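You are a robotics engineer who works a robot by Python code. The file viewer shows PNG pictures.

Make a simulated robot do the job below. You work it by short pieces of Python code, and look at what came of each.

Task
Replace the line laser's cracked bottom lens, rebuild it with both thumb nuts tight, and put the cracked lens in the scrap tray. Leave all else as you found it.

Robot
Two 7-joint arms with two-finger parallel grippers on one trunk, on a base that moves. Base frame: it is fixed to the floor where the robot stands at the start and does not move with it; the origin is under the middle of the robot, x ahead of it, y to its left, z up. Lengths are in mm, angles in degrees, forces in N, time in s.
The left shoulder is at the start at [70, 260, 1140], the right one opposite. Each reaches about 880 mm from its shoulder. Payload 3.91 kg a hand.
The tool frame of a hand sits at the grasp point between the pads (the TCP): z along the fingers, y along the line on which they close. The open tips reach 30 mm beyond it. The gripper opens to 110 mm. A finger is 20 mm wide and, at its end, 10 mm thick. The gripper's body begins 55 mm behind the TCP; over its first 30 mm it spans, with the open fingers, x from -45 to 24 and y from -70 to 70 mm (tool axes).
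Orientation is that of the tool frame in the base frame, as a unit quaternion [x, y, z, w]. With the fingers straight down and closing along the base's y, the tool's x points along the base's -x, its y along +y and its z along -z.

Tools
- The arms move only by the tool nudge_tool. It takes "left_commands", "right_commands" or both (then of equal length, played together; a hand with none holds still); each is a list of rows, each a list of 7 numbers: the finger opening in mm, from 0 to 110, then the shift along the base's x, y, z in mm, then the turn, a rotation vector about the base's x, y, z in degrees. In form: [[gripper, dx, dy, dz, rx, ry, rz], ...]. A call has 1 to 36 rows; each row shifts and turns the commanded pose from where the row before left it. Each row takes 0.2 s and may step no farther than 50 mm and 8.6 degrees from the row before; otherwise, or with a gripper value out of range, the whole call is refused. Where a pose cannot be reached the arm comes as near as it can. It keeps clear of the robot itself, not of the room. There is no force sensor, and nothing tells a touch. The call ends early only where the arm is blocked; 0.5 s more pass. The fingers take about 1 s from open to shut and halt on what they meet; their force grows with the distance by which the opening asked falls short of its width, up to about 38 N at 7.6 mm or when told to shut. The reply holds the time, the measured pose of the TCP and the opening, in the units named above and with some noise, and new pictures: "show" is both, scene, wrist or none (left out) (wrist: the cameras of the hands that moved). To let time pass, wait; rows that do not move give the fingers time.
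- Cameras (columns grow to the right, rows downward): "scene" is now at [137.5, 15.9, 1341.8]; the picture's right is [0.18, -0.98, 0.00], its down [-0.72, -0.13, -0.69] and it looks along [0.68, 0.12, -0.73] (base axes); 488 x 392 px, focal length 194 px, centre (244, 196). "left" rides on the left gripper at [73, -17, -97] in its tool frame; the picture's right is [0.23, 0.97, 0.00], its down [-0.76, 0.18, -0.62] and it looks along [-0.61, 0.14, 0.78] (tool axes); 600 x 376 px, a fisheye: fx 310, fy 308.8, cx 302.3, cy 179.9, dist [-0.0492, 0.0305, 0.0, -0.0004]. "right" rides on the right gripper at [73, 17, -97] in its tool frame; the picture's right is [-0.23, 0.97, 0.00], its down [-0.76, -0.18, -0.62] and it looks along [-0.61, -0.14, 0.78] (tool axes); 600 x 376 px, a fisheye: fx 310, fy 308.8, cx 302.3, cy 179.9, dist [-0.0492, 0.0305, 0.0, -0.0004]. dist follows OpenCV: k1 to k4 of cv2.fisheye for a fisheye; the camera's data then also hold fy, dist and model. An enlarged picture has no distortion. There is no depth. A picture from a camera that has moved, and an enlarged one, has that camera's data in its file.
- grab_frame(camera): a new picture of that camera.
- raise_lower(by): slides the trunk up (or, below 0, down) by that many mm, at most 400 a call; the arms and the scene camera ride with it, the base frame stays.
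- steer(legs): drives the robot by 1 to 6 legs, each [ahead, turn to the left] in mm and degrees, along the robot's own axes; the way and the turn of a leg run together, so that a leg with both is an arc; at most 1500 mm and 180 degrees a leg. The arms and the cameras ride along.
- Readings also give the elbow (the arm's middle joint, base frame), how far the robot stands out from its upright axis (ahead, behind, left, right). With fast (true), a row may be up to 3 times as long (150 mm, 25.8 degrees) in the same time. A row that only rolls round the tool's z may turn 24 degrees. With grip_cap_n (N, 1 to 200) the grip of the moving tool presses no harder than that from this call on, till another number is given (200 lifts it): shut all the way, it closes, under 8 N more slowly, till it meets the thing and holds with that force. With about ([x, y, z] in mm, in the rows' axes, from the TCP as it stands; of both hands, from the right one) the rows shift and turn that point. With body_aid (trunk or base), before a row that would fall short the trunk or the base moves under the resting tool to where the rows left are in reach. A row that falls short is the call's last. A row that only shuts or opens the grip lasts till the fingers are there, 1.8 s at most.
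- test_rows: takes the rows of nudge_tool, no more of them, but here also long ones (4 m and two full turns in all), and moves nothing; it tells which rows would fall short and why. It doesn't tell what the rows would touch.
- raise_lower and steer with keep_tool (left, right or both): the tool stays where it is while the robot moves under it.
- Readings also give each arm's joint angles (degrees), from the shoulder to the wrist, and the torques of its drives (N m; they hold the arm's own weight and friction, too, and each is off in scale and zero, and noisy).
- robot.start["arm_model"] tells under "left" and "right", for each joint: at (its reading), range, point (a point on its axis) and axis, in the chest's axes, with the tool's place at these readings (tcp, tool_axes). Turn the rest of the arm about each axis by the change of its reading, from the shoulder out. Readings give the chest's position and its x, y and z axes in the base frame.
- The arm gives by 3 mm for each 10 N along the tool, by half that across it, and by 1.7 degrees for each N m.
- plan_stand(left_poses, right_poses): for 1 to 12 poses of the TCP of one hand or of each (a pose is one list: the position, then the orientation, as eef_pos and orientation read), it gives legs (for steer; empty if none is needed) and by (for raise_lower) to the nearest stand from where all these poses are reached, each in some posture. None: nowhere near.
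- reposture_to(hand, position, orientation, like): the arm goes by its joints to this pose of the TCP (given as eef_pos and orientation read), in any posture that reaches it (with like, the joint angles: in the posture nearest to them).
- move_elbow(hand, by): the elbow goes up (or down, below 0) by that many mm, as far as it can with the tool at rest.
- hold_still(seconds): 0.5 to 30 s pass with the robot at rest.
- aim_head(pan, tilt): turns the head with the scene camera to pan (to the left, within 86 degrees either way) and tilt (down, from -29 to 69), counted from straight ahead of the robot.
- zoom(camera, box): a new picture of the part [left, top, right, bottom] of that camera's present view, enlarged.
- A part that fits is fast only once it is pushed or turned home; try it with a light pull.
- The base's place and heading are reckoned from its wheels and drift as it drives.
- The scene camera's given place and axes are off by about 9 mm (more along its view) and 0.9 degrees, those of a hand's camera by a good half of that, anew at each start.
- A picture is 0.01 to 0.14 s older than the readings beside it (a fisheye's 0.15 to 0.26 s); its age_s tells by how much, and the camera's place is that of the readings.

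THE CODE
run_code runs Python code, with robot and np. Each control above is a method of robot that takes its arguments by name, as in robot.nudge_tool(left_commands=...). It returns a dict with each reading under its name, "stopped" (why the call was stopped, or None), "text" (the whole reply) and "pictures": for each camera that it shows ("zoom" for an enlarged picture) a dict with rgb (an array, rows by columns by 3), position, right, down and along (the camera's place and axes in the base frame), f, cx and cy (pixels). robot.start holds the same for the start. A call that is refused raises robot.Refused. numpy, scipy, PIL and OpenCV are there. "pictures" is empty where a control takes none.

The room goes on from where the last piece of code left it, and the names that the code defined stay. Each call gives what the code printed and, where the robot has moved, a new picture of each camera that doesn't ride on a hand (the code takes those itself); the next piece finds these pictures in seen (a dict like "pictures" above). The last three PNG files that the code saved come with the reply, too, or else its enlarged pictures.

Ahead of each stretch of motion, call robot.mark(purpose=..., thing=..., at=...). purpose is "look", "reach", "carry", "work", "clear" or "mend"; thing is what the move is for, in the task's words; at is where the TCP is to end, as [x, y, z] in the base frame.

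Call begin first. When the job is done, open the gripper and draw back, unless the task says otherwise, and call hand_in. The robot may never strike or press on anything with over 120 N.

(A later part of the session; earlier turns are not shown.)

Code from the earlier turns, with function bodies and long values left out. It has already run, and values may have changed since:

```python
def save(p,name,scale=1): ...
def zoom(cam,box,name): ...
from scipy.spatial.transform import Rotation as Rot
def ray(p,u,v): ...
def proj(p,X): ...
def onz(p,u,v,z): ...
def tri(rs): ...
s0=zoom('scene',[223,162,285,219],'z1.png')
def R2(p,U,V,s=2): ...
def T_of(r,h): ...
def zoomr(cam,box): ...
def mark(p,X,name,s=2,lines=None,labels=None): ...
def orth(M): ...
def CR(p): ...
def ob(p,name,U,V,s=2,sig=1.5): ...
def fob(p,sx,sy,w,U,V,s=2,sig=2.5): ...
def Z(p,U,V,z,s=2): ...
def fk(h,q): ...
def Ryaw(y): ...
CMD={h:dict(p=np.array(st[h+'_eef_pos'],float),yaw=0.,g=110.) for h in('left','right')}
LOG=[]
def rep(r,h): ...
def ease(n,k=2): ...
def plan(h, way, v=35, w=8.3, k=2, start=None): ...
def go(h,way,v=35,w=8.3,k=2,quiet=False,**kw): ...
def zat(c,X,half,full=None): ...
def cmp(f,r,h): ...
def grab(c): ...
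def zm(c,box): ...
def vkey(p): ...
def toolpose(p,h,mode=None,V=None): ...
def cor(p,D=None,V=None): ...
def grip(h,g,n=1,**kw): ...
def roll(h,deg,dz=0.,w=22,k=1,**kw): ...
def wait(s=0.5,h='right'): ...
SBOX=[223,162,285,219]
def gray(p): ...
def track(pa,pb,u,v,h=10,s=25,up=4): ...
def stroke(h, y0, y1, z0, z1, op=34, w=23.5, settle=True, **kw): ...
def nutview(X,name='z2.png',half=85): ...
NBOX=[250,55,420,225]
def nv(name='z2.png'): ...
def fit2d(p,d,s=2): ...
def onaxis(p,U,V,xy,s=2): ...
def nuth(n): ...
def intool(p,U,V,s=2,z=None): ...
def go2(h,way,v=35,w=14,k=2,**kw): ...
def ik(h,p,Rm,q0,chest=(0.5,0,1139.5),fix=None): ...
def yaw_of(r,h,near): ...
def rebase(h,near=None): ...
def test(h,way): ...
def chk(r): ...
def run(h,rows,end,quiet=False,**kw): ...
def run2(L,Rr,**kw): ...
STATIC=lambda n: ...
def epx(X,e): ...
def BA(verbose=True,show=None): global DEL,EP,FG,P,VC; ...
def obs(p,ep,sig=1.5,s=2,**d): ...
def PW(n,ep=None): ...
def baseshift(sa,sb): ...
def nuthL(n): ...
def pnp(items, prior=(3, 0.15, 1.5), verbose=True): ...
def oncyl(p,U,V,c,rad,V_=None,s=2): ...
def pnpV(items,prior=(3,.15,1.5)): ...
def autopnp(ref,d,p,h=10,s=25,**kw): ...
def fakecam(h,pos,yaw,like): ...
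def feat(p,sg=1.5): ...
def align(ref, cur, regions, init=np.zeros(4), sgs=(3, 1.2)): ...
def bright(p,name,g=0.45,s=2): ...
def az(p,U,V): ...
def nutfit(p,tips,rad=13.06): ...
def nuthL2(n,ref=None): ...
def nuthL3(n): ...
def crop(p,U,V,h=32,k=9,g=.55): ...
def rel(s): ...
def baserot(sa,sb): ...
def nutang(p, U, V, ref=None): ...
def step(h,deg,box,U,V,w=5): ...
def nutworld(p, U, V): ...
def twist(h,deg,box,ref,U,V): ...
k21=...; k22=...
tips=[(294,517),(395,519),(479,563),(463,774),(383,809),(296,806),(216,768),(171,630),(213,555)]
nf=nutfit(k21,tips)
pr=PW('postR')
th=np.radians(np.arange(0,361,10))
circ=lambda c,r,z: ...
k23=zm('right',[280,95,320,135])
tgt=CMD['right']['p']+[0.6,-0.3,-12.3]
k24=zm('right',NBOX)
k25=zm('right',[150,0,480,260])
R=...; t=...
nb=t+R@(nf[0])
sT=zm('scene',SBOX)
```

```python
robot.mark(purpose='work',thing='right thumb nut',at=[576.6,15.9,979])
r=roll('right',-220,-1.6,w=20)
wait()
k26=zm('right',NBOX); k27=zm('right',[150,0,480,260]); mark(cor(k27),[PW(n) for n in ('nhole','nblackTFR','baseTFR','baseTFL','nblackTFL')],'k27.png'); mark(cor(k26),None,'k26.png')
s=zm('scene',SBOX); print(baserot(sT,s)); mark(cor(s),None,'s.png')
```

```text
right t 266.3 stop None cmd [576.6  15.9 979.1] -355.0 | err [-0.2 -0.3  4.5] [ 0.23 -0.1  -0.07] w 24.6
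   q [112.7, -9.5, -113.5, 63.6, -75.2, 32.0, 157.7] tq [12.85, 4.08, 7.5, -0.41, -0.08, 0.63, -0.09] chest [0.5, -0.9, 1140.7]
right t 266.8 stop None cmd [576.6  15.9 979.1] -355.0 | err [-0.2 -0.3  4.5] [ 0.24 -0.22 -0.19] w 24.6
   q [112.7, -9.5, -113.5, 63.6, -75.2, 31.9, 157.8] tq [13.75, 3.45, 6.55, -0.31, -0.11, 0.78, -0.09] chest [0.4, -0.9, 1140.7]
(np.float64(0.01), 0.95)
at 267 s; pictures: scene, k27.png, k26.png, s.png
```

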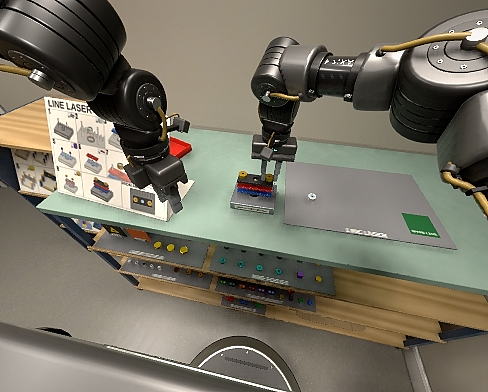

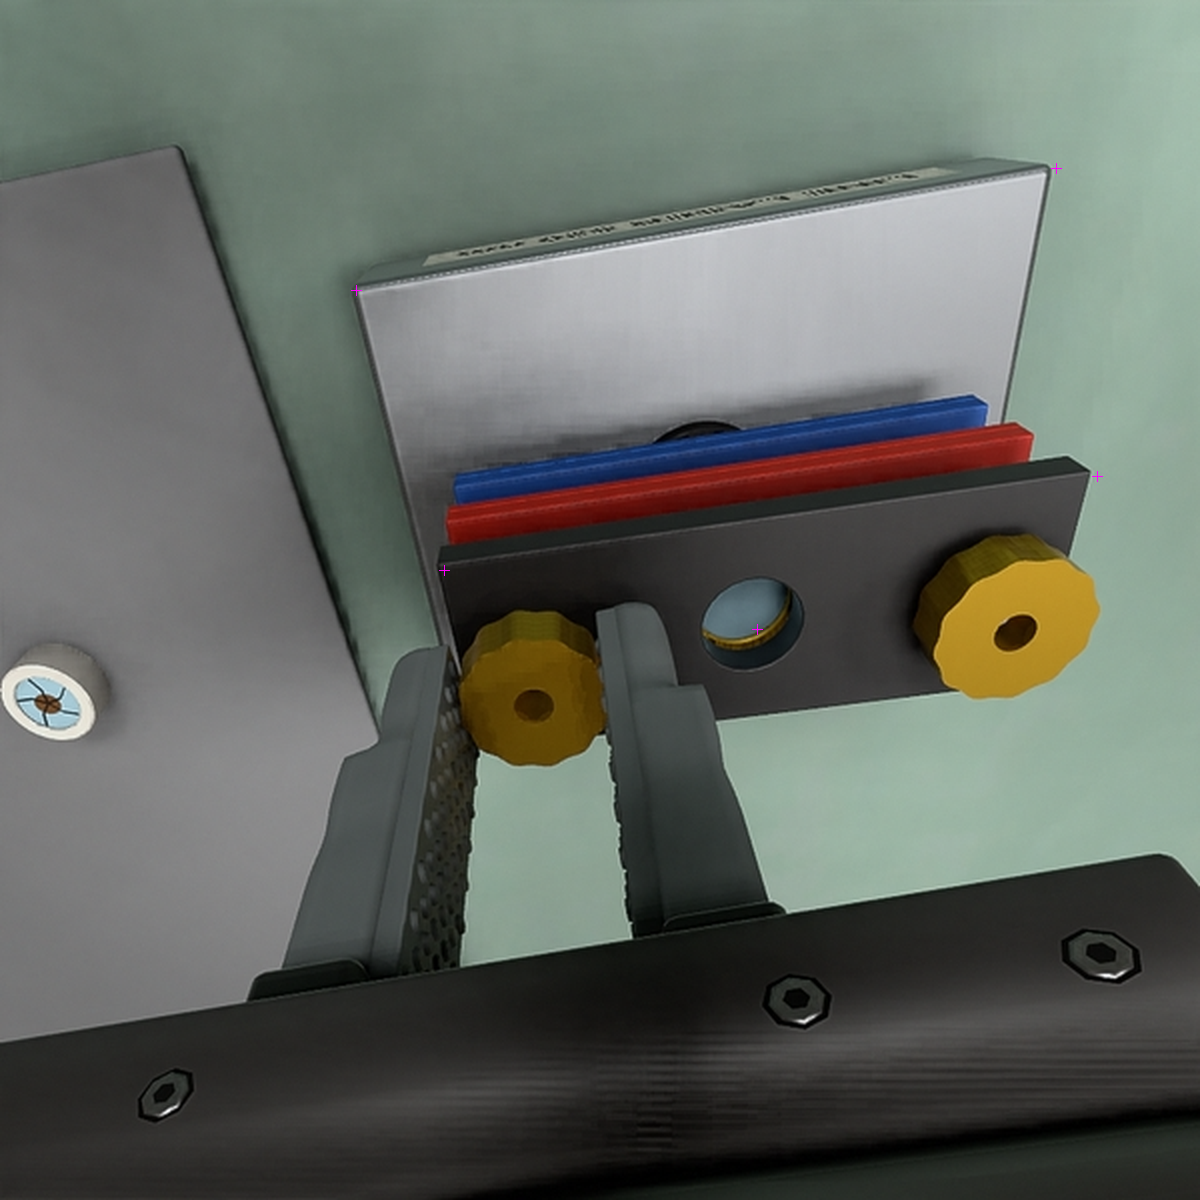

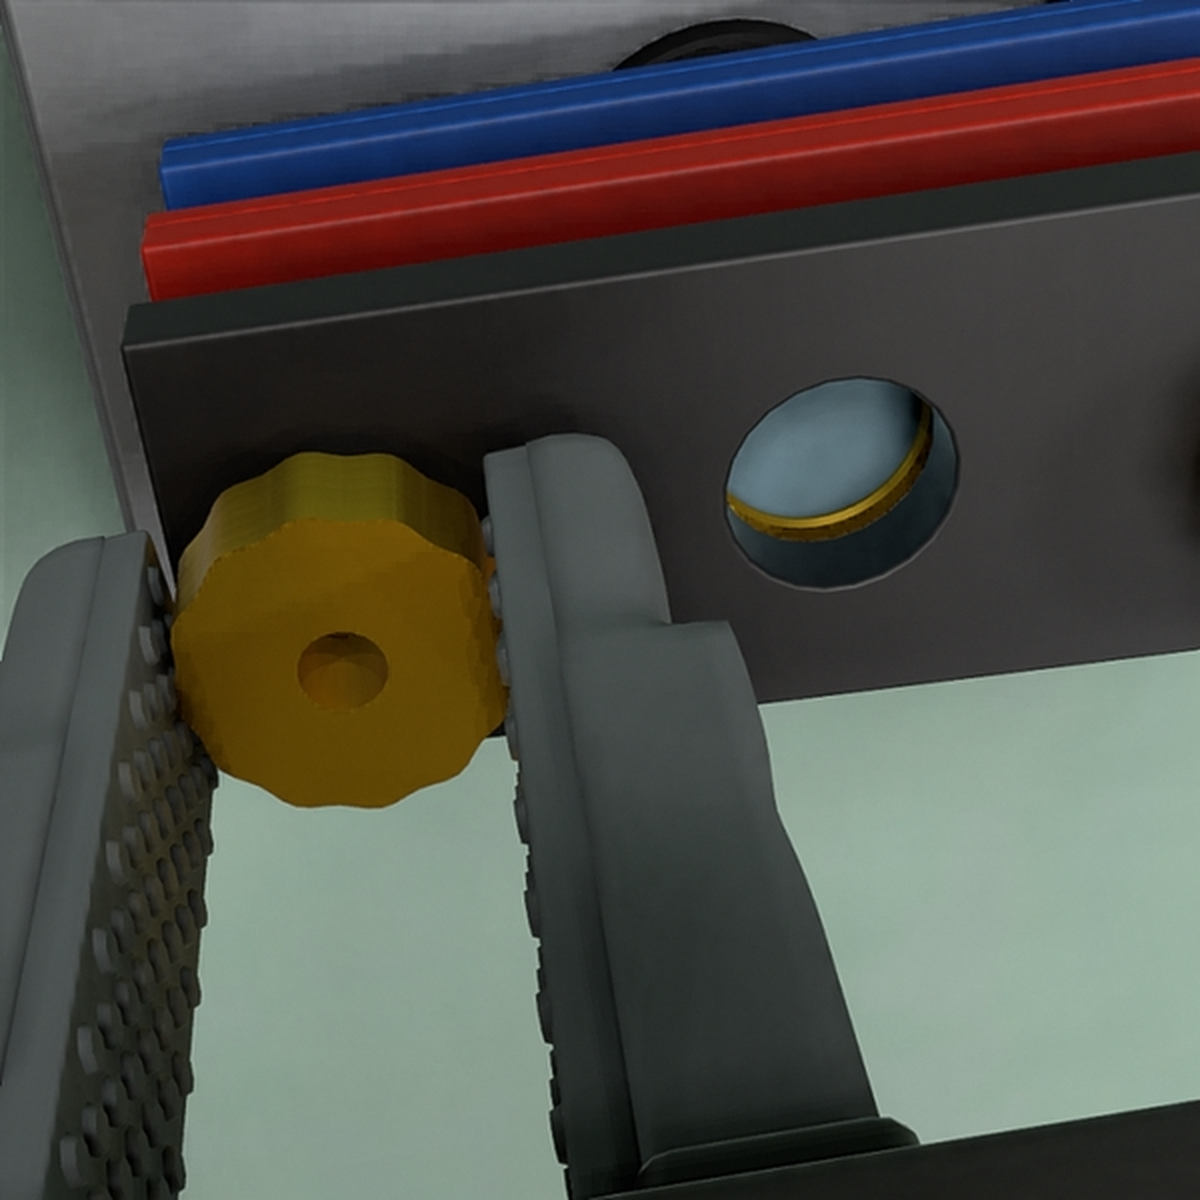

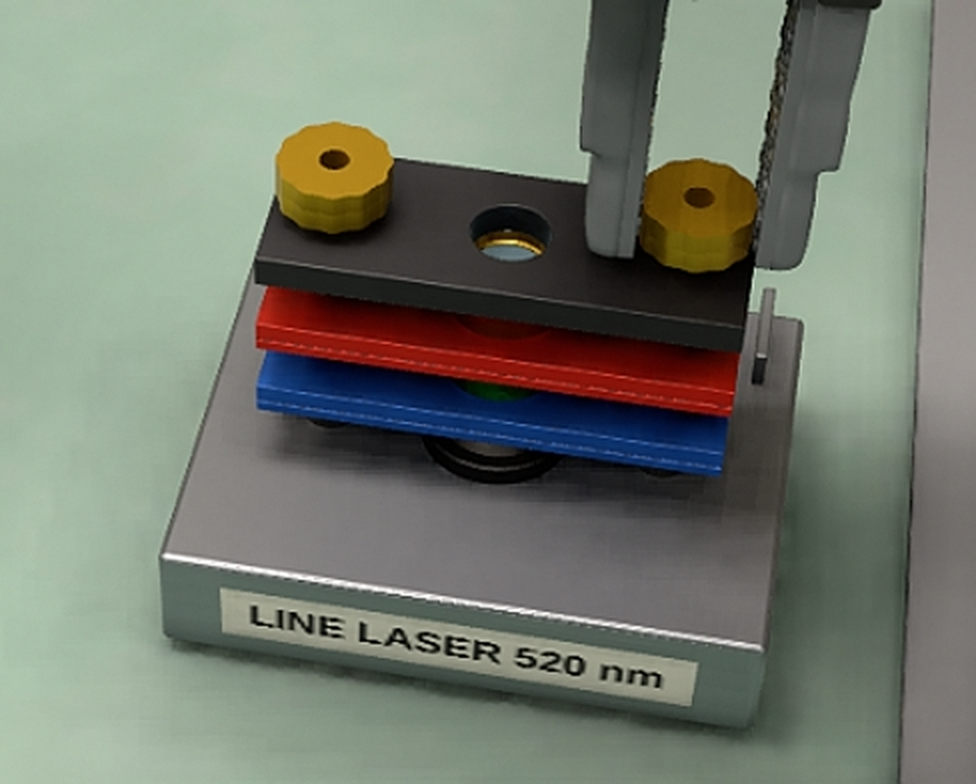

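```python
t,R=pnpV([(k27,{'nhole':(753,624),'nblackTFR':(438,565),'nblackTFL':(1091,471),'baseTFR':(354,289),'baseTFL':(1052,167),(*PW('postL')[:2],960.3):(1015,632)},1.5),(k26,{'nblackTFR':(122,348),'nhole':(842,484)},2)])
nb=t+R@(nf[0]); print('nut top',nb,'post',PW('postR'))
def relR(s):
    n=track(s0,s,347,102,22,20); a=track(s0,s,381,323,8,25); l=track(s0,s,165,77,22,20)
    return (n[0]-l[0]).round(2),(n[0]-a[0]).round(2),n[1],l[1]
print(relR(s))
```

```text
corr [ 0.91  0.94  0.59 -0.08  0.18  0.07] res [-0.5  0.6  0.3  0.3 -0.   0.5 -0.8 -1.3 -0.2 -0.6 -0.2 -0.9  1.   0.3
 -0.3  0.4] tcp [577.64  16.35 983.23] yaw [ 5.01 -0.04 -0.03]
nut top [576.81  16.39 964.44] post [576.83  16.26 954.16]
(array([ 0.5 , -6.25]), array([ 0.5, -5.5]), 0.69, 0.98)
at 267 s; pictures: none, as the robot has not moved
```

```python
robot.mark(purpose='work',thing='right thumb nut',at=[576.0,16.1,978.4])
def stroke2(h,y0,y1,z0,z1,xy=None,op=34,w=23.5,**kw):
    c=CMD[h]; xy=c['p'][:2] if xy is None else np.array(xy,float)
    d=np.r_[xy,z0]-c['p']; d[2]=min(d[2],1.2)
    rows=[[0,*map(float,d),0,0,0],[op,0,0,0,0,0,0]]; e=dict(c); e['p']=c['p']+d; e['g']=op
    a,e=plan(h,[(np.r_[xy,z0],y0,op)],w=w,k=1,start=e); rows+=a
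    rows+=[[0,0,0,0,0,0,0]]; e=dict(e);e['g']=0
    a,e=plan(h,[(np.r_[xy,z1],y1,0)],w=w,k=1,start=e); rows+=a
    print(len(rows)); return run(h,rows,e,**kw)
r=stroke2('right',-25,-355,981.6,980.1,xy=(576.0,16.1))
s=zm('scene',SBOX); b=baserot(sT,s); print(b,relR(s))
for z0 in (980.7,979.8):
    if abs(b[0])>1 or r['right_joint torques'][6]>0.2 or not 23<r['right_gripper_width']<27: print('halt'); break
    r=stroke('right',-25,-355,z0,z0-1.5,settle=False)
    s=zm('scene',SBOX); b=baserot(sT,s); print(b,relR(s))
wait()
k28=zm('right',NBOX); k29=zm('right',[150,0,480,260]); mark(cor(k29),None,'k29.png'); mark(cor(k28),None,'k28.png')
s=zm('scene',SBOX); mark(cor(s),None,'s.png')
```

```text
35
right t 275.3 stop None cmd [576.   16.1 980.1] -355.0 | err [-1.8 -1.4  2.6] [-0.01  0.23 -0.19] w 24.6
   q [113.5, -9.6, -115.0, 64.6, -73.7, 33.3, 159.0] tq [15.59, 4.55, 7.86, -2.7, 0.99, 0.15, -0.22] chest [0.4, -1.2, 1140.0]
(np.float64(-0.49), 0.96) (array([ 0.25, -3.75]), array([ 1.25, -4.5 ]), 0.69, 0.98)
right t 284.0 stop None cmd [576.   16.1 979.2] -355.0 | err [-1.4 -1.3  3.3] [-0.11 -0.   -0.3 ] w 24.6
   q [112.8, -9.6, -114.0, 64.0, -74.9, 32.3, 158.5] tq [14.38, 3.88, 8.47, -1.48, 0.84, 0.12, -0.12] chest [0.1, -0.8, 1140.7]
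(np.float64(-0.45), 0.95) (array([-0.25, -2.25]), array([ 1. , -2.5]), 0.7, 0.98)
right t 292.6 stop None cmd [576.   16.1 978.3] -355.0 | err [-0.5  0.1  3.1] [ 0.   -0.11 -0.07] w 24.4
   q [113.0, -9.4, -114.4, 64.4, -74.1, 32.3, 158.6] tq [14.68, 5.12, 7.74, -1.27, 0.17, -0.03, -0.07] chest [-0.0, -0.4, 1139.6]
(np.float64(-0.5), 0.95) (array([-0.25, -0.25]), array([ 0.75, -1.  ]), 0.7, 0.98)
right t 293.1 stop None cmd [576.   16.1 978.3] -355.0 | err [-0.5  0.1  3.1] [ 0.01 -0.23 -0.3 ] w 24.4
   q [112.9, -9.4, -114.3, 64.4, -74.2, 32.3, 158.8] tq [14.33, 4.6, 7.11, -0.91, 0.27, 0.03, -0.09] chest [0.1, -0.3, 1139.6]
at 293 s; pictures: scene, k29.png, k28.png, s.png
```

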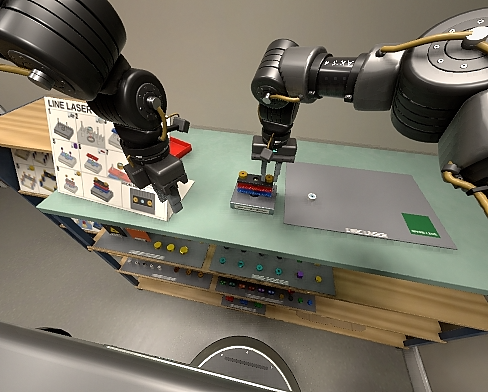

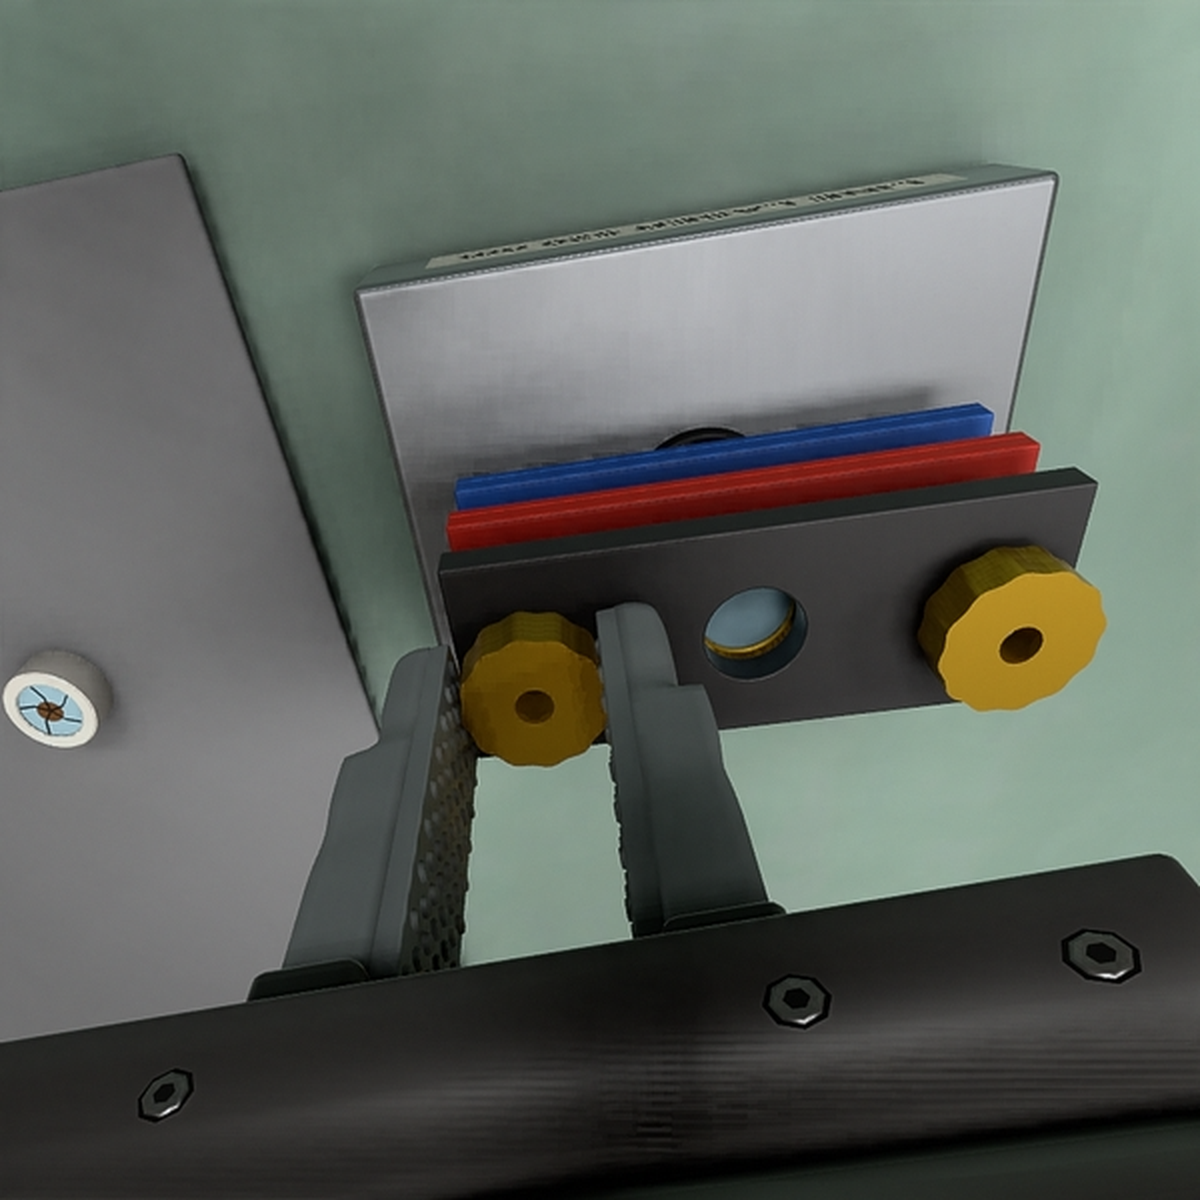

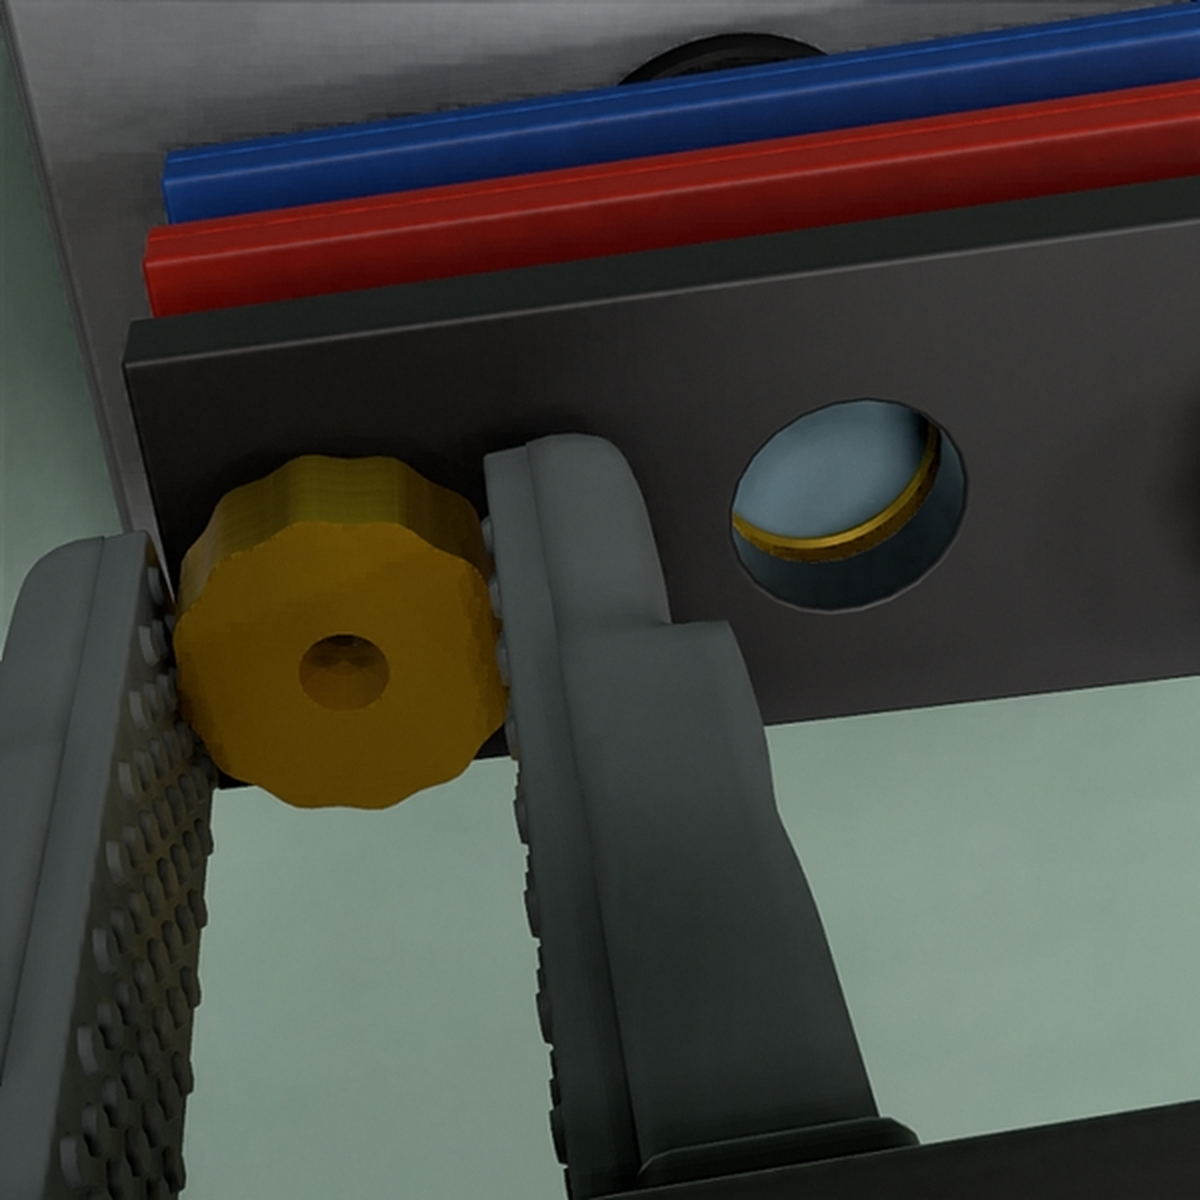

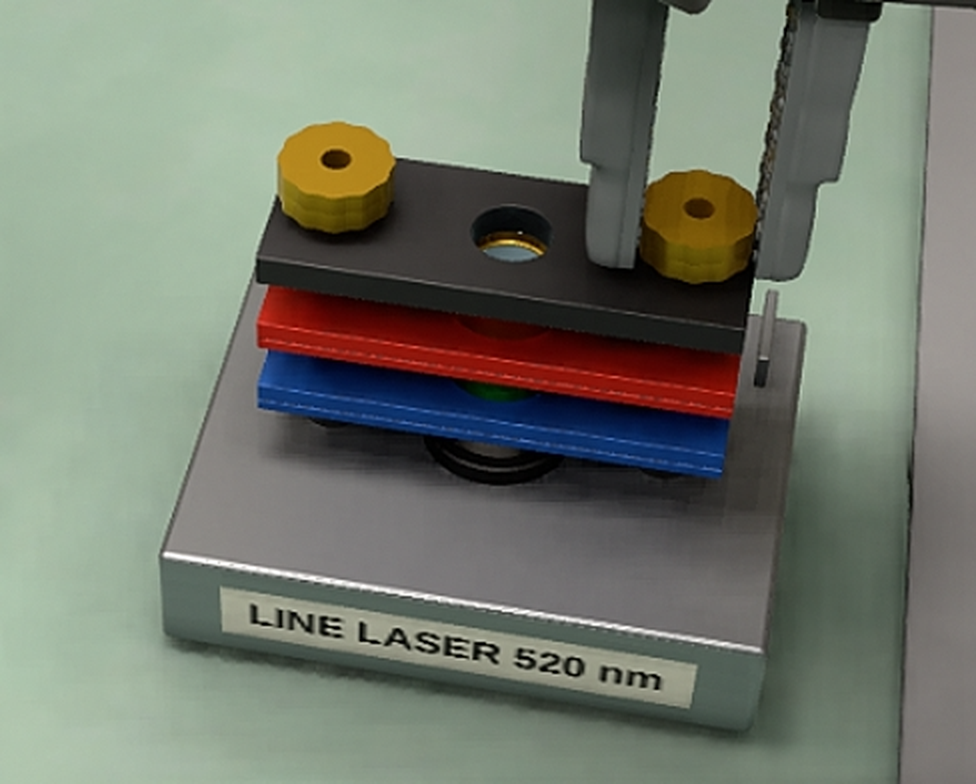

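```python
robot.mark(purpose='work',thing='right thumb nut',at=[576.0,16.1,978.0])
r=stroke('right',-25,-225,978.9,978.0,settle=False,grip_cap_n=200)
wait()
k30=zm('right',NBOX); mark(cor(k30),None,'k30.png')
s=zm('scene',SBOX); print(baserot(sT,s),relR(s)); sT=s
```

```text
right t 300.2 stop None cmd [576.   16.1 978. ] -225.0 | err [ 0.  -0.5  0.4] [ 0.19  0.17 -0.03] w 24.2
   q [114.5, -9.8, -117.7, 65.6, -70.4, 35.0, 30.8] tq [14.76, 3.94, 9.06, -0.75, 0.69, 0.92, -0.1] chest [-1.0, -1.2, 1139.4]
right t 300.7 stop None cmd [576.   16.1 978. ] -225.0 | err [ 0.  -0.5  0.4] [ 0.19  0.17 -0.03] w 24.2
   q [114.5, -9.8, -117.6, 65.7, -70.4, 35.0, 30.9] tq [15.24, 4.29, 9.08, -1.38, 0.7, 0.89, -0.15] chest [-0.9, -1.3, 1139.4]
(np.float64(-0.44), 0.95) (array([-0.25,  0.25]), array([ 0.  , -0.75]), 0.39, 0.98)
at 301 s; pictures: scene, k30.png
```

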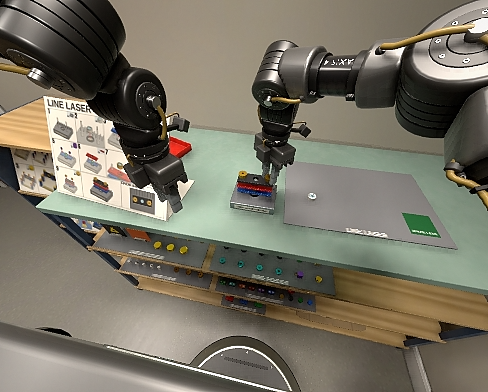

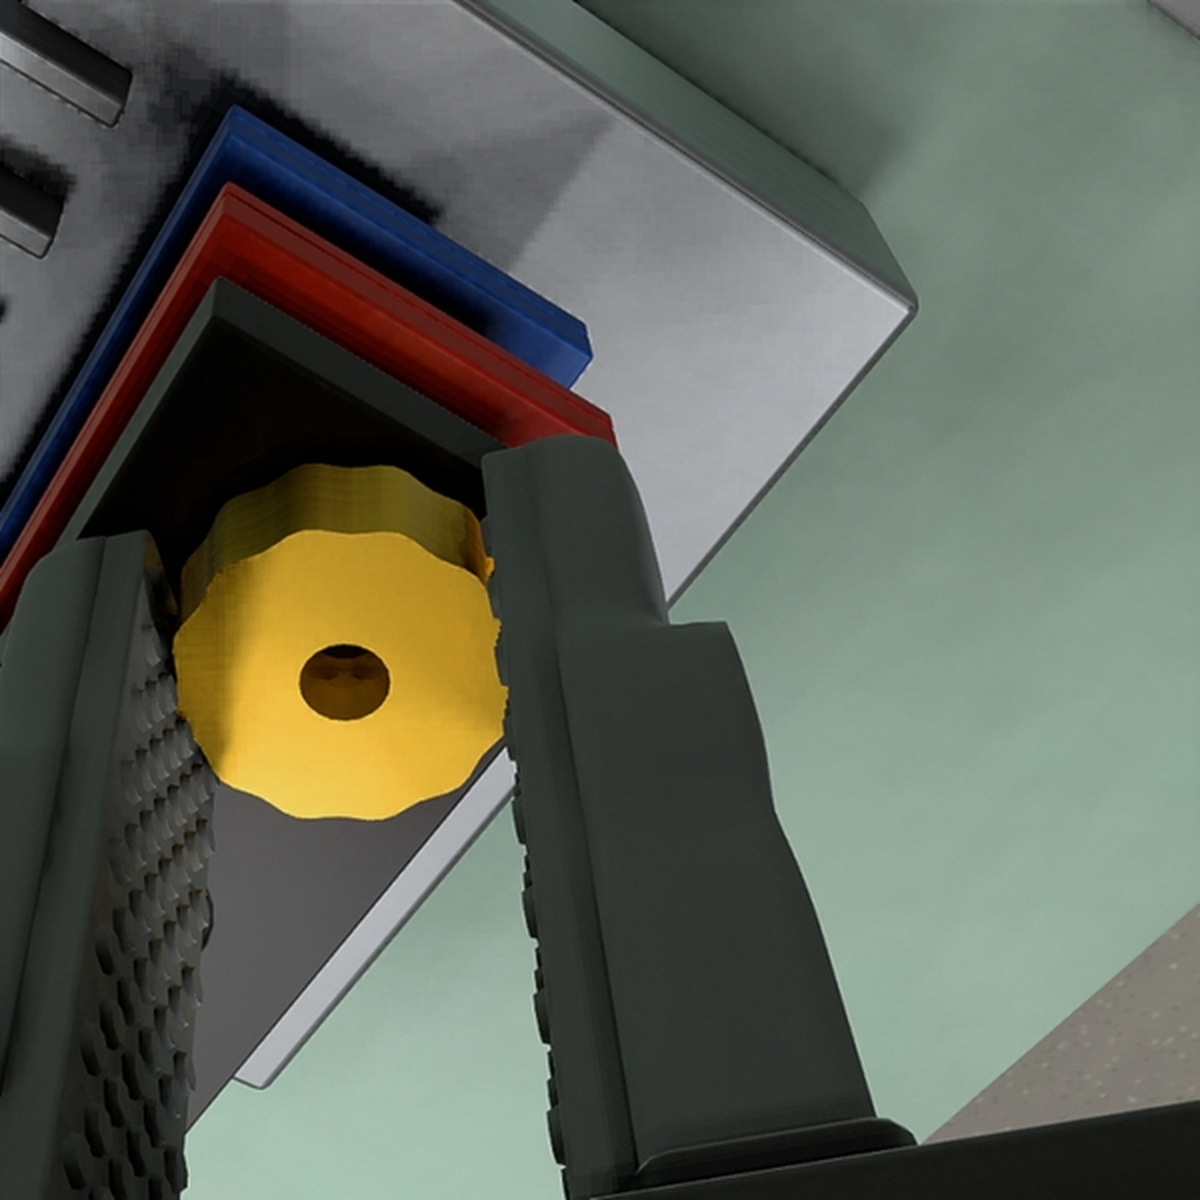

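```python
ph0=nutang(k30,344,682); print(ph0)
for dg in (25,20,15,15):
    r,p,s,br,ph,ye=step('right',-dg,NBOX,344,682)
    slip=(ph-ph0[0]+15)%30-15
    if abs(br)>1.2 or abs(slip)>4 or r['right_joint torques'][6]>0.27: break
k31=p; mark(cor(k31),None,'k31.png')
```

```text
(np.float64(0.7), np.float64(0.27))
yaw -250.0 lag -0.05 tq7 -0.03 w 24.2 base (np.float64(-0.02), 0.96) nut phase (np.float64(0.6), np.float64(0.28))
yaw -270.0 lag 0.16 tq7 0.11 w 24.2 base (np.float64(-0.03), 0.95) nut phase (np.float64(0.6), np.float64(0.27))
yaw -285.0 lag 0.46 tq7 0.26 w 24.2 base (np.float64(0.02), 0.97) nut phase (np.float64(28.6), np.float64(0.28))
yaw -300.0 lag 0.77 tq7 0.53 w 24.5 base (np.float64(-0.17), 0.91) nut phase (np.float64(25.5), np.float64(0.26))
at 306 s; pictures: scene, k31.png
```

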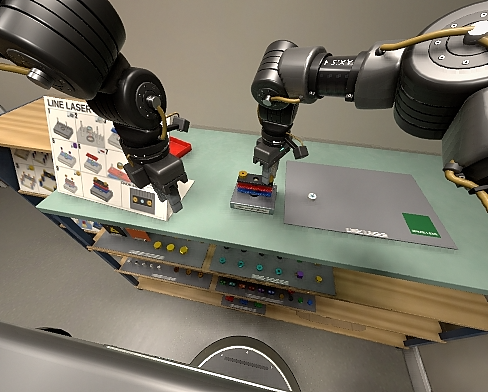

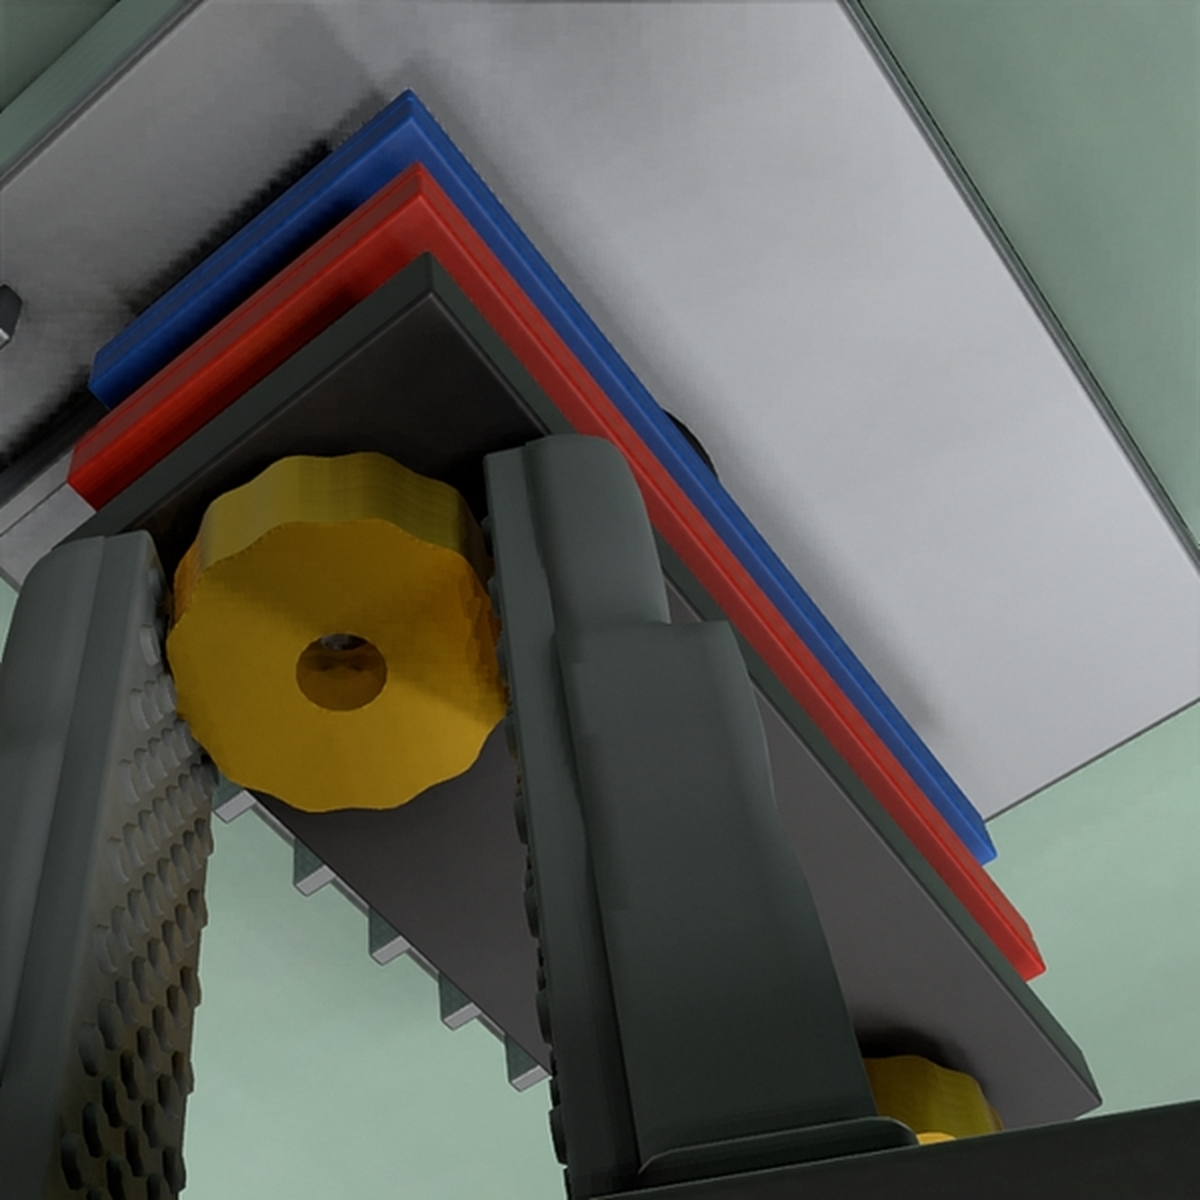

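```python
for i,l in enumerate(LOG):
    if l[1] is None or l[0] not in ('left','right'): print(i,l[0],None); continue
    h=l[0]; r=l[2]
    ye=(Rot.from_quat(r[h+'_orientation'])*Ryaw(l[1]['yaw']).inv()).as_rotvec(degrees=True)[2]
    print(i,h,r['t'],np.round(l[1]['p'],1),round(l[1]['yaw'],1),l[1]['g'],'w',r[h+'_gripper_width'],'lag',round(ye,2),'tq7',r[h+'_joint torques'][6])
k32=zm('right',NBOX); print(nutang(k32,341,673),nutworld(k32,341,673))
```

```text
0 right 4.6 [ 576.3   16.4 1035. ] -150.0 50.0 w 49.8 lag 0.38 tq7 -0.17
1 right 8.3 [ 576.3   17.5 1008. ] -262.0 46.0 w 45.8 lag 0.03 tq7 -0.17
2 right 11.1 [575.8  16.2 977.5] -345.0 38.0 w 39.1 lag 0.29 tq7 -0.17
3 right 12.3 [575.8  16.2 977.5] -345.0 0.0 w 24.7 lag 0.29 tq7 -0.18
4 right 13.5 [575.8  16.2 977.5] -330.0 0.0 w 24.7 lag -0.34 tq7 -0.23
5 right 16.8 [575.8  16.2 978.7] -35.0 0.0 w 24.7 lag 0.09 tq7 -0.22
6 right 25.4 [575.8  16.2 980.6] -25.0 0.0 w 24.7 lag 0.04 tq7 -0.19
7 right 25.7 [575.8  16.2 979. ] -25.0 0.0 w 24.7 lag 0.04 tq7 -0.06
8 right 34.2 [575.8  16.2 980.6] -25.0 0.0 w 24.7 lag 0.04 tq7 -0.26
9 right 34.8 [575.8  16.2 982.1] -25.0 0.0 w 24.7 lag 0.04 tq7 -0.13
10 right 43.5 [575.8  16.2 983.3] -25.0 0.0 w 24.7 lag -0.18 tq7 -0.27
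11 right 52.6 [575.8  16.2 984.3] -25.0 0.0 w 24.7 lag 0.04 tq7 -0.09
12 right 58.0 [ 545. -100.  887.] -180.0 0.0 w 24.7 lag 0.23 tq7 -0.11
13 right 59.2 [ 545.  -100.   884.3] -180.0 0.0 w 24.7 lag 0.23 tq7 -0.18
14 right 60.6 [ 545.  -100.   887.5] -180.0 38 w 38.4 lag 0.23 tq7 -0.17
15 right 65.2 [ 576.6   95.9 1004. ] -361.7 38.0 w 38.4 lag 23.56 tq7 -0.21
16 both None
17 left 71.3 [577.   96.6 976.5] 28.3 35.0 w 34.9 lag 0.08 tq7 -0.06
18 left 73.0 [576.4  96.2 977.3] 28.3 0 w 25.1 lag 0.08 tq7 -0.04
19 left 74.1 [576.4  96.2 977.3] 43.3 0.0 w 25.1 lag -0.12 tq7 0.02
20 left 77.6 [576.4  96.2 978.3] 358.3 0.0 w 25.1 lag 0.32 tq7 -0.03
21 left 86.6 [576.4  96.2 979.6] 358.3 0.0 w 25.1 lag -0.02 tq7 -0.04
22 left 95.2 [576.4  96.2 980.5] 358.3 0.0 w 25.1 lag 0.21 tq7 -0.09
23 left 103.7 [576.4  96.2 981.5] 358.3 0.0 w 25.1 lag 0.1 tq7 -0.06
24 left 112.8 [576.4  96.2 984.4] 358.3 0.0 w 25.1 lag 0.1 tq7 -0.05
25 left 115.9 [472.  110.  883.5] 300.0 0.0 w 25.1 lag 0.16 tq7 -0.09
26 left 117.0 [472.  110.  883.5] 300.0 40.0 w 40.0 lag 0.16 tq7 -0.02
27 left 119.5 [577.  56. 998.] 269.9 54.0 w 53.9 lag -0.09 tq7 -0.05
28 left 121.5 [577.   55.8 927.2] 270.1 52.0 w 52.5 lag 0.14 tq7 -0.07
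29 left 122.8 [577.   55.8 926. ] 270.1 0 w 40.1 lag 0.14 tq7 -0.06
30 left 124.5 [577.   55.8 936. ] 270.1 0.0 w 40.1 lag 0.14 tq7 0.01
31 left 127.0 [577.   55.8 976.5] 270.1 0.0 w 40.1 lag 0.14 tq7 -0.1
32 left 131.6 [ 435.  215. 1012.] 270.1 0.0 w 40.1 lag 0.14 tq7 -0.07
33 right 134.3 [ 576.5   55.5 1001. ] -330.0 36.0 w 36.6 lag -0.09 tq7 -0.06
34 right 136.5 [577.2  55.4 917.8] -330.0 36.0 w 36.6 lag -0.09 tq7 -0.04
35 right 137.6 [577.6  54.6 915.7] -330.0 0 w 35.8 lag -0.09 tq7 -0.13
36 right 139.9 [577.6  54.6 930. ] -330.0 0.0 w 4.2 lag -0.09 tq7 -0.25
37 right 141.2 [577.6  54.6 930. ] -330.0 34.0 w 33.9 lag -0.09 tq7 -0.2
38 right 142.4 [577.4  54.6 918.2] -330.0 34.0 w 33.9 lag -0.09 tq7 -0.2
39 right 144.3 [576.7  55.2 918.3] -330.0 0 w 24.7 lag -0.09 tq7 -0.16
40 right 146.0 [576.7  55.2 933. ] -330.0 0.0 w 24.7 lag -0.09 tq7 -0.15
41 right 149.5 [ 612.  -135.   893.8] -330.0 0.0 w 24.7 lag -0.09 tq7 -0.17
42 right 150.4 [ 612.  -135.   891.8] -330.0 0.0 w 24.7 lag -0.09 tq7 -0.15
43 right 151.3 [ 612.  -135.   891.8] -330.0 38.0 w 37.6 lag -0.09 tq7 -0.2
44 right 154.3 [ 577.9 -458.6  928. ] -330.0 38.0 w 37.6 lag -0.09 tq7 -0.2
45 right 156.2 [ 575.  -454.9  893.2] -330.0 36.0 w 36.5 lag -0.2 tq7 -0.11
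46 right 158.0 [ 575.4 -457.1  893.2] -330.0 0 w 24.6 lag -0.09 tq7 -0.14
47 right 163.3 [576.3  54.6 929. ] -330.0 0.0 w 24.6 lag -0.09 tq7 -0.25
48 right 165.0 [576.8  55.3 916.6] -330.0 0.0 w 24.6 lag -0.09 tq7 -0.2
49 right 166.9 [576.8  55.3 918.8] -330.0 33 w 32.9 lag -0.09 tq7 -0.1
50 right 170.0 [ 545. -190.  968.] -336.0 38.0 w 37.7 lag 0.01 tq7 -0.29
51 left 173.9 [577.   55.8 986. ] 270.1 0.0 w 40.1 lag 0.14 tq7 -0.08
52 left 176.1 [577.   55.7 968. ] 270.1 0.0 w 40.1 lag 0.14 tq7 -0.06
53 left 177.4 [576.5  56.5 975.5] 270.1 0.0 w 40.1 lag 0.14 tq7 -0.01
54 left 179.2 [576.5  56.5 969. ] 270.1 0.0 w 40.1 lag 0.14 tq7 -0.05
55 left 181.0 [576.5  56.5 956.5] 270.1 0.0 w 40.1 lag 0.14 tq7 -0.04
56 left 181.9 [576.5  56.5 949. ] 270.1 0.0 w 40.1 lag 0.06 tq7 -0.07
57 left 183.0 [576.5  56.5 936. ] 270.1 0.0 w 40.1 lag 0.14 tq7 -0.06
58 left 184.1 [576.5  56.5 924. ] 270.1 0.0 w 40.1 lag 0.14 tq7 -0.05
59 left 185.2 [576.5  56.5 926.5] 270.1 52 w 51.5 lag 0.14 tq7 -0.06
60 left 188.3 [470.6 109.1 920. ] 330.0 40.0 w 40.1 lag 0.23 tq7 -0.04
61 left 190.4 [471.9 110.4 882.8] 330.0 36.0 w 36.6 lag 0.2 tq7 -0.08
62 left 191.8 [471.9 110.4 882.8] 330.0 0.0 w 25.2 lag 0.2 tq7 -0.08
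63 left 194.4 [576.4  96.  992. ] 358.3 0.0 w 25.0 lag 0.1 tq7 -0.04
64 left 196.4 [576.4  95.5 981. ] 358.3 0.0 w 25.0 lag 0.1 tq7 -0.09
65 left 201.7 [576.5  95.9 981. ] 28.3 0.0 w 25.0 lag 0.05 tq7 -0.09
66 left 210.6 [576.5  95.9 979.9] 28.3 0.0 w 25.0 lag -0.06 tq7 -0.1
67 left 219.6 [576.5  95.9 979.1] 28.3 0.0 w 25.0 lag -0.28 tq7 -0.1
68 left 228.5 [576.5  95.9 978.1] 28.3 0.0 w 25.0 lag 0.05 tq7 -0.1
69 left 237.1 [576.5  95.9 978. ] 258.3 0.0 w 25.0 lag -0.07 tq7 -0.15
70 left 238.4 [576.5  95.9 978. ] 243.3 0.0 w 25.0 lag 0.2 tq7 -0.15
71 left 239.6 [576.5  95.9 978. ] 228.3 0.0 w 25.0 lag 0.22 tq7 -0.14
72 left 240.6 [576.5  95.9 978. ] 213.3 0.0 w 25.0 lag 0.31 tq7 -0.14
73 left 241.9 [576.5  95.9 978. ] 198.3 0.0 w 24.6 lag 0.34 tq7 -0.13
74 left 242.9 [576.5  95.9 978. ] 198.3 0.0 w 24.4 lag 0.23 tq7 -0.08
75 left 244.7 [576.5  95.9 978. ] 180.3 0.0 w 24.1 lag 0.5 tq7 -0.29
76 left 246.7 [576.5  95.9 978. ] 170.3 0.0 w 24.1 lag 0.64 tq7 -0.36
77 left 248.3 [576.5  95.9 978. ] 160.3 0.0 w 24.6 lag 0.81 tq7 -0.41
78 left 249.8 [576.5  95.9 978. ] 150.3 0.0 w 24.6 lag 0.74 tq7 -0.47
79 left 250.6 [576.5  95.9 979.2] 151.0 36 w 35.6 lag -0.07 tq7 -0.07
80 both None
81 right 256.0 [546.1 -99.  888.8] -240.0 36.0 w 35.8 lag -0.26 tq7 -0.11
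82 right 257.8 [546.1 -99.  888.8] -240.0 0.0 w 24.6 lag -0.26 tq7 -0.24
83 right 261.2 [576.   16.2 993. ] -135.0 0.0 w 24.6 lag -0.44 tq7 -0.01
84 right 263.0 [576.6  15.9 980.7] -135.0 0.0 w 24.6 lag 0.03 tq7 0.01
85 right 266.3 [576.6  15.9 979.1] -355.0 0.0 w 24.6 lag -0.07 tq7 -0.09
86 right 275.3 [576.   16.1 980.1] -355.0 0.0 w 24.6 lag -0.19 tq7 -0.22
87 right 284.0 [576.   16.1 979.2] -355.0 0.0 w 24.6 lag -0.3 tq7 -0.12
88 right 292.6 [576.   16.1 978.3] -355.0 0.0 w 24.4 lag -0.07 tq7 -0.07
89 right 300.2 [576.   16.1 978. ] -225.0 0.0 w 24.2 lag -0.03 tq7 -0.1
90 right 302.2 [576.   16.1 978. ] -250.0 0.0 w 24.2 lag -0.05 tq7 -0.03
91 right 303.4 [576.   16.1 978. ] -270.0 0.0 w 24.2 lag 0.16 tq7 0.11
92 right 304.7 [576.   16.1 978. ] -285.0 0.0 w 24.2 lag 0.46 tq7 0.26
93 right 305.8 [576.   16.1 978. ] -300.0 0.0 w 24.5 lag 0.77 tq7 0.53
(np.float64(25.5), np.float64(0.28)) ('tool phase', 27.1, 'world phase', 3.7, 'amp', 0.17)
at 306 s; pictures: 454_zoom.png
```

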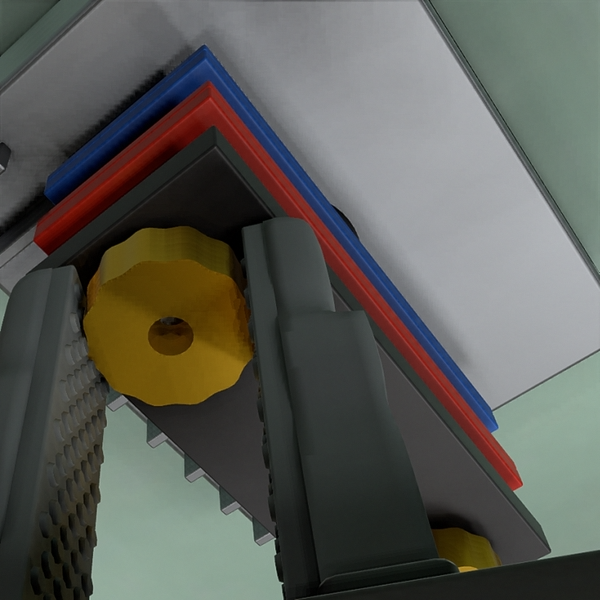

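```python
am=robot.start['arm_model']['right']
print(am)
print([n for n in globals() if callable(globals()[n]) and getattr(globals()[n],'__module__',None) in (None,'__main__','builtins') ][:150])
for yaw in (-300,-270,-330,-240):
    q=Ryaw(yaw).as_quat().tolist()
    for p in ([780,428,893],):
        r=robot.plan_stand(right_poses=[p+q,[p[0],p[1],960]+q])
        print(yaw,p,r['text'])
```

```text
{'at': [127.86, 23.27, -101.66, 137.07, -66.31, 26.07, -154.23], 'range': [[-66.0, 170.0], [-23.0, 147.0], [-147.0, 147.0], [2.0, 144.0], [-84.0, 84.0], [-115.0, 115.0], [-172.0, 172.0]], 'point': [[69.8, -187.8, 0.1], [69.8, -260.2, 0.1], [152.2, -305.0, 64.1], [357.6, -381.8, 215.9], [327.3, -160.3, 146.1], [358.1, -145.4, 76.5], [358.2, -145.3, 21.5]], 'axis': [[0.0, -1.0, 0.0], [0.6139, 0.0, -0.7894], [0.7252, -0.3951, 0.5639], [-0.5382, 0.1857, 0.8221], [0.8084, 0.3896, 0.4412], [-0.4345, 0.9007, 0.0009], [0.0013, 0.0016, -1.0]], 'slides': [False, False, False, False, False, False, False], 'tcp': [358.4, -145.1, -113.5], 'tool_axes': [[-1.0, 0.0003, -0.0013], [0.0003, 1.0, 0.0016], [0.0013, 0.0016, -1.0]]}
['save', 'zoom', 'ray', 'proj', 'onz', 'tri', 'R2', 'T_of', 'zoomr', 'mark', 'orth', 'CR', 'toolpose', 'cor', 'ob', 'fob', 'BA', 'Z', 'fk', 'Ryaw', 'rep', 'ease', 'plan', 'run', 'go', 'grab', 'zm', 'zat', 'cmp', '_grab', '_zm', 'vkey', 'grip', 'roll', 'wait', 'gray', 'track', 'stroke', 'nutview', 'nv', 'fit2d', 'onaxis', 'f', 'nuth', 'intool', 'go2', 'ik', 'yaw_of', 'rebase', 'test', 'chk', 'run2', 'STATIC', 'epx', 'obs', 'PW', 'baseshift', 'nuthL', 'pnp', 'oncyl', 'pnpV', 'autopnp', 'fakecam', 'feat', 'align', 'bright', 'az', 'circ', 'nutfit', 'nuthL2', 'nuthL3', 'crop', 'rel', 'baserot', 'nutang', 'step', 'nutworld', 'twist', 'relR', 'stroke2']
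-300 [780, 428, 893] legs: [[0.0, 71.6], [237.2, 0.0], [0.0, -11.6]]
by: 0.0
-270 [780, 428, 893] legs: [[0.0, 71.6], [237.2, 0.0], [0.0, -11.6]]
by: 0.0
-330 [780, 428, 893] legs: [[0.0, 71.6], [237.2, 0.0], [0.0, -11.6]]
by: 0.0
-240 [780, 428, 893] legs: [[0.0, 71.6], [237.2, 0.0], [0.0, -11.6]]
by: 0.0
at 306 s; pictures: scene
```

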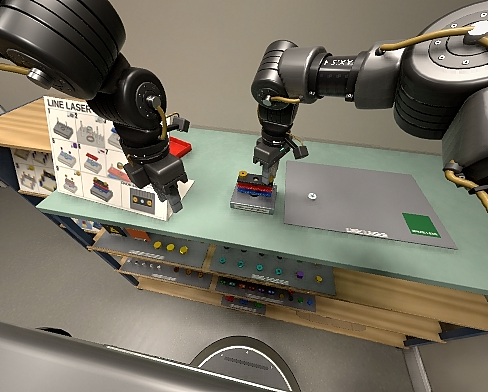

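```python
def torob(p,bx,by,th):
    c,s=np.cos(np.radians(th)),np.sin(np.radians(th)); d=np.array(p[:2])-[bx,by]
    return np.array([c*d[0]+s*d[1],-s*d[0]+c*d[1],p[2]])
for (bx,by,th) in [(0,0,70),(0,0,80),(0,0,90),(40,100,68),(50,140,70),(60,130,65),(75,225,60)]:
    pr=torob([778,428,893],bx,by,th)
    print((bx,by,th),pr.round(0),test('right',[((576,16,1010),-300),((520,-100,1010),-300),((pr[0],pr[1],1000),-300),(pr,-300)]))
```

```text
(0, 0, 70) [ 668. -585.  893.] right hand would fall short: row 3, 4 (row 3: joint 3, 5 at its end (1 is at the shoulder); short by 90.0 mm and 0.0 degrees; another posture of the arm reaches the last pose; with body_aid the robot looks for a place from which the rows are in reach)
(0, 0, 80) [ 557. -692.  893.] right hand would fall short: row 3, 4 (row 3: joint 3, 5 at its end (1 is at the shoulder); short by 52.0 mm and 0.0 degrees; another posture of the arm reaches the last pose; with body_aid the robot looks for a place from which the rows are in reach)
(0, 0, 90) [ 428. -778.  893.] right hand would fall short: row 3, 4 (row 3: joint 3, 5 at its end (1 is at the shoulder); short by 176.0 mm and 0.0 degrees; another posture of the arm reaches the last pose; with body_aid the robot looks for a place from which the rows are in reach)
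(40, 100, 68) [ 581. -561.  893.] every row is in reach
(50, 140, 70) [ 520. -586.  893.] every row is in reach
(60, 130, 65) [ 574. -525.  893.] every row is in reach
(75, 225, 60) [ 527. -507.  893.] every row is in reach
at 306 s; pictures: scene
```

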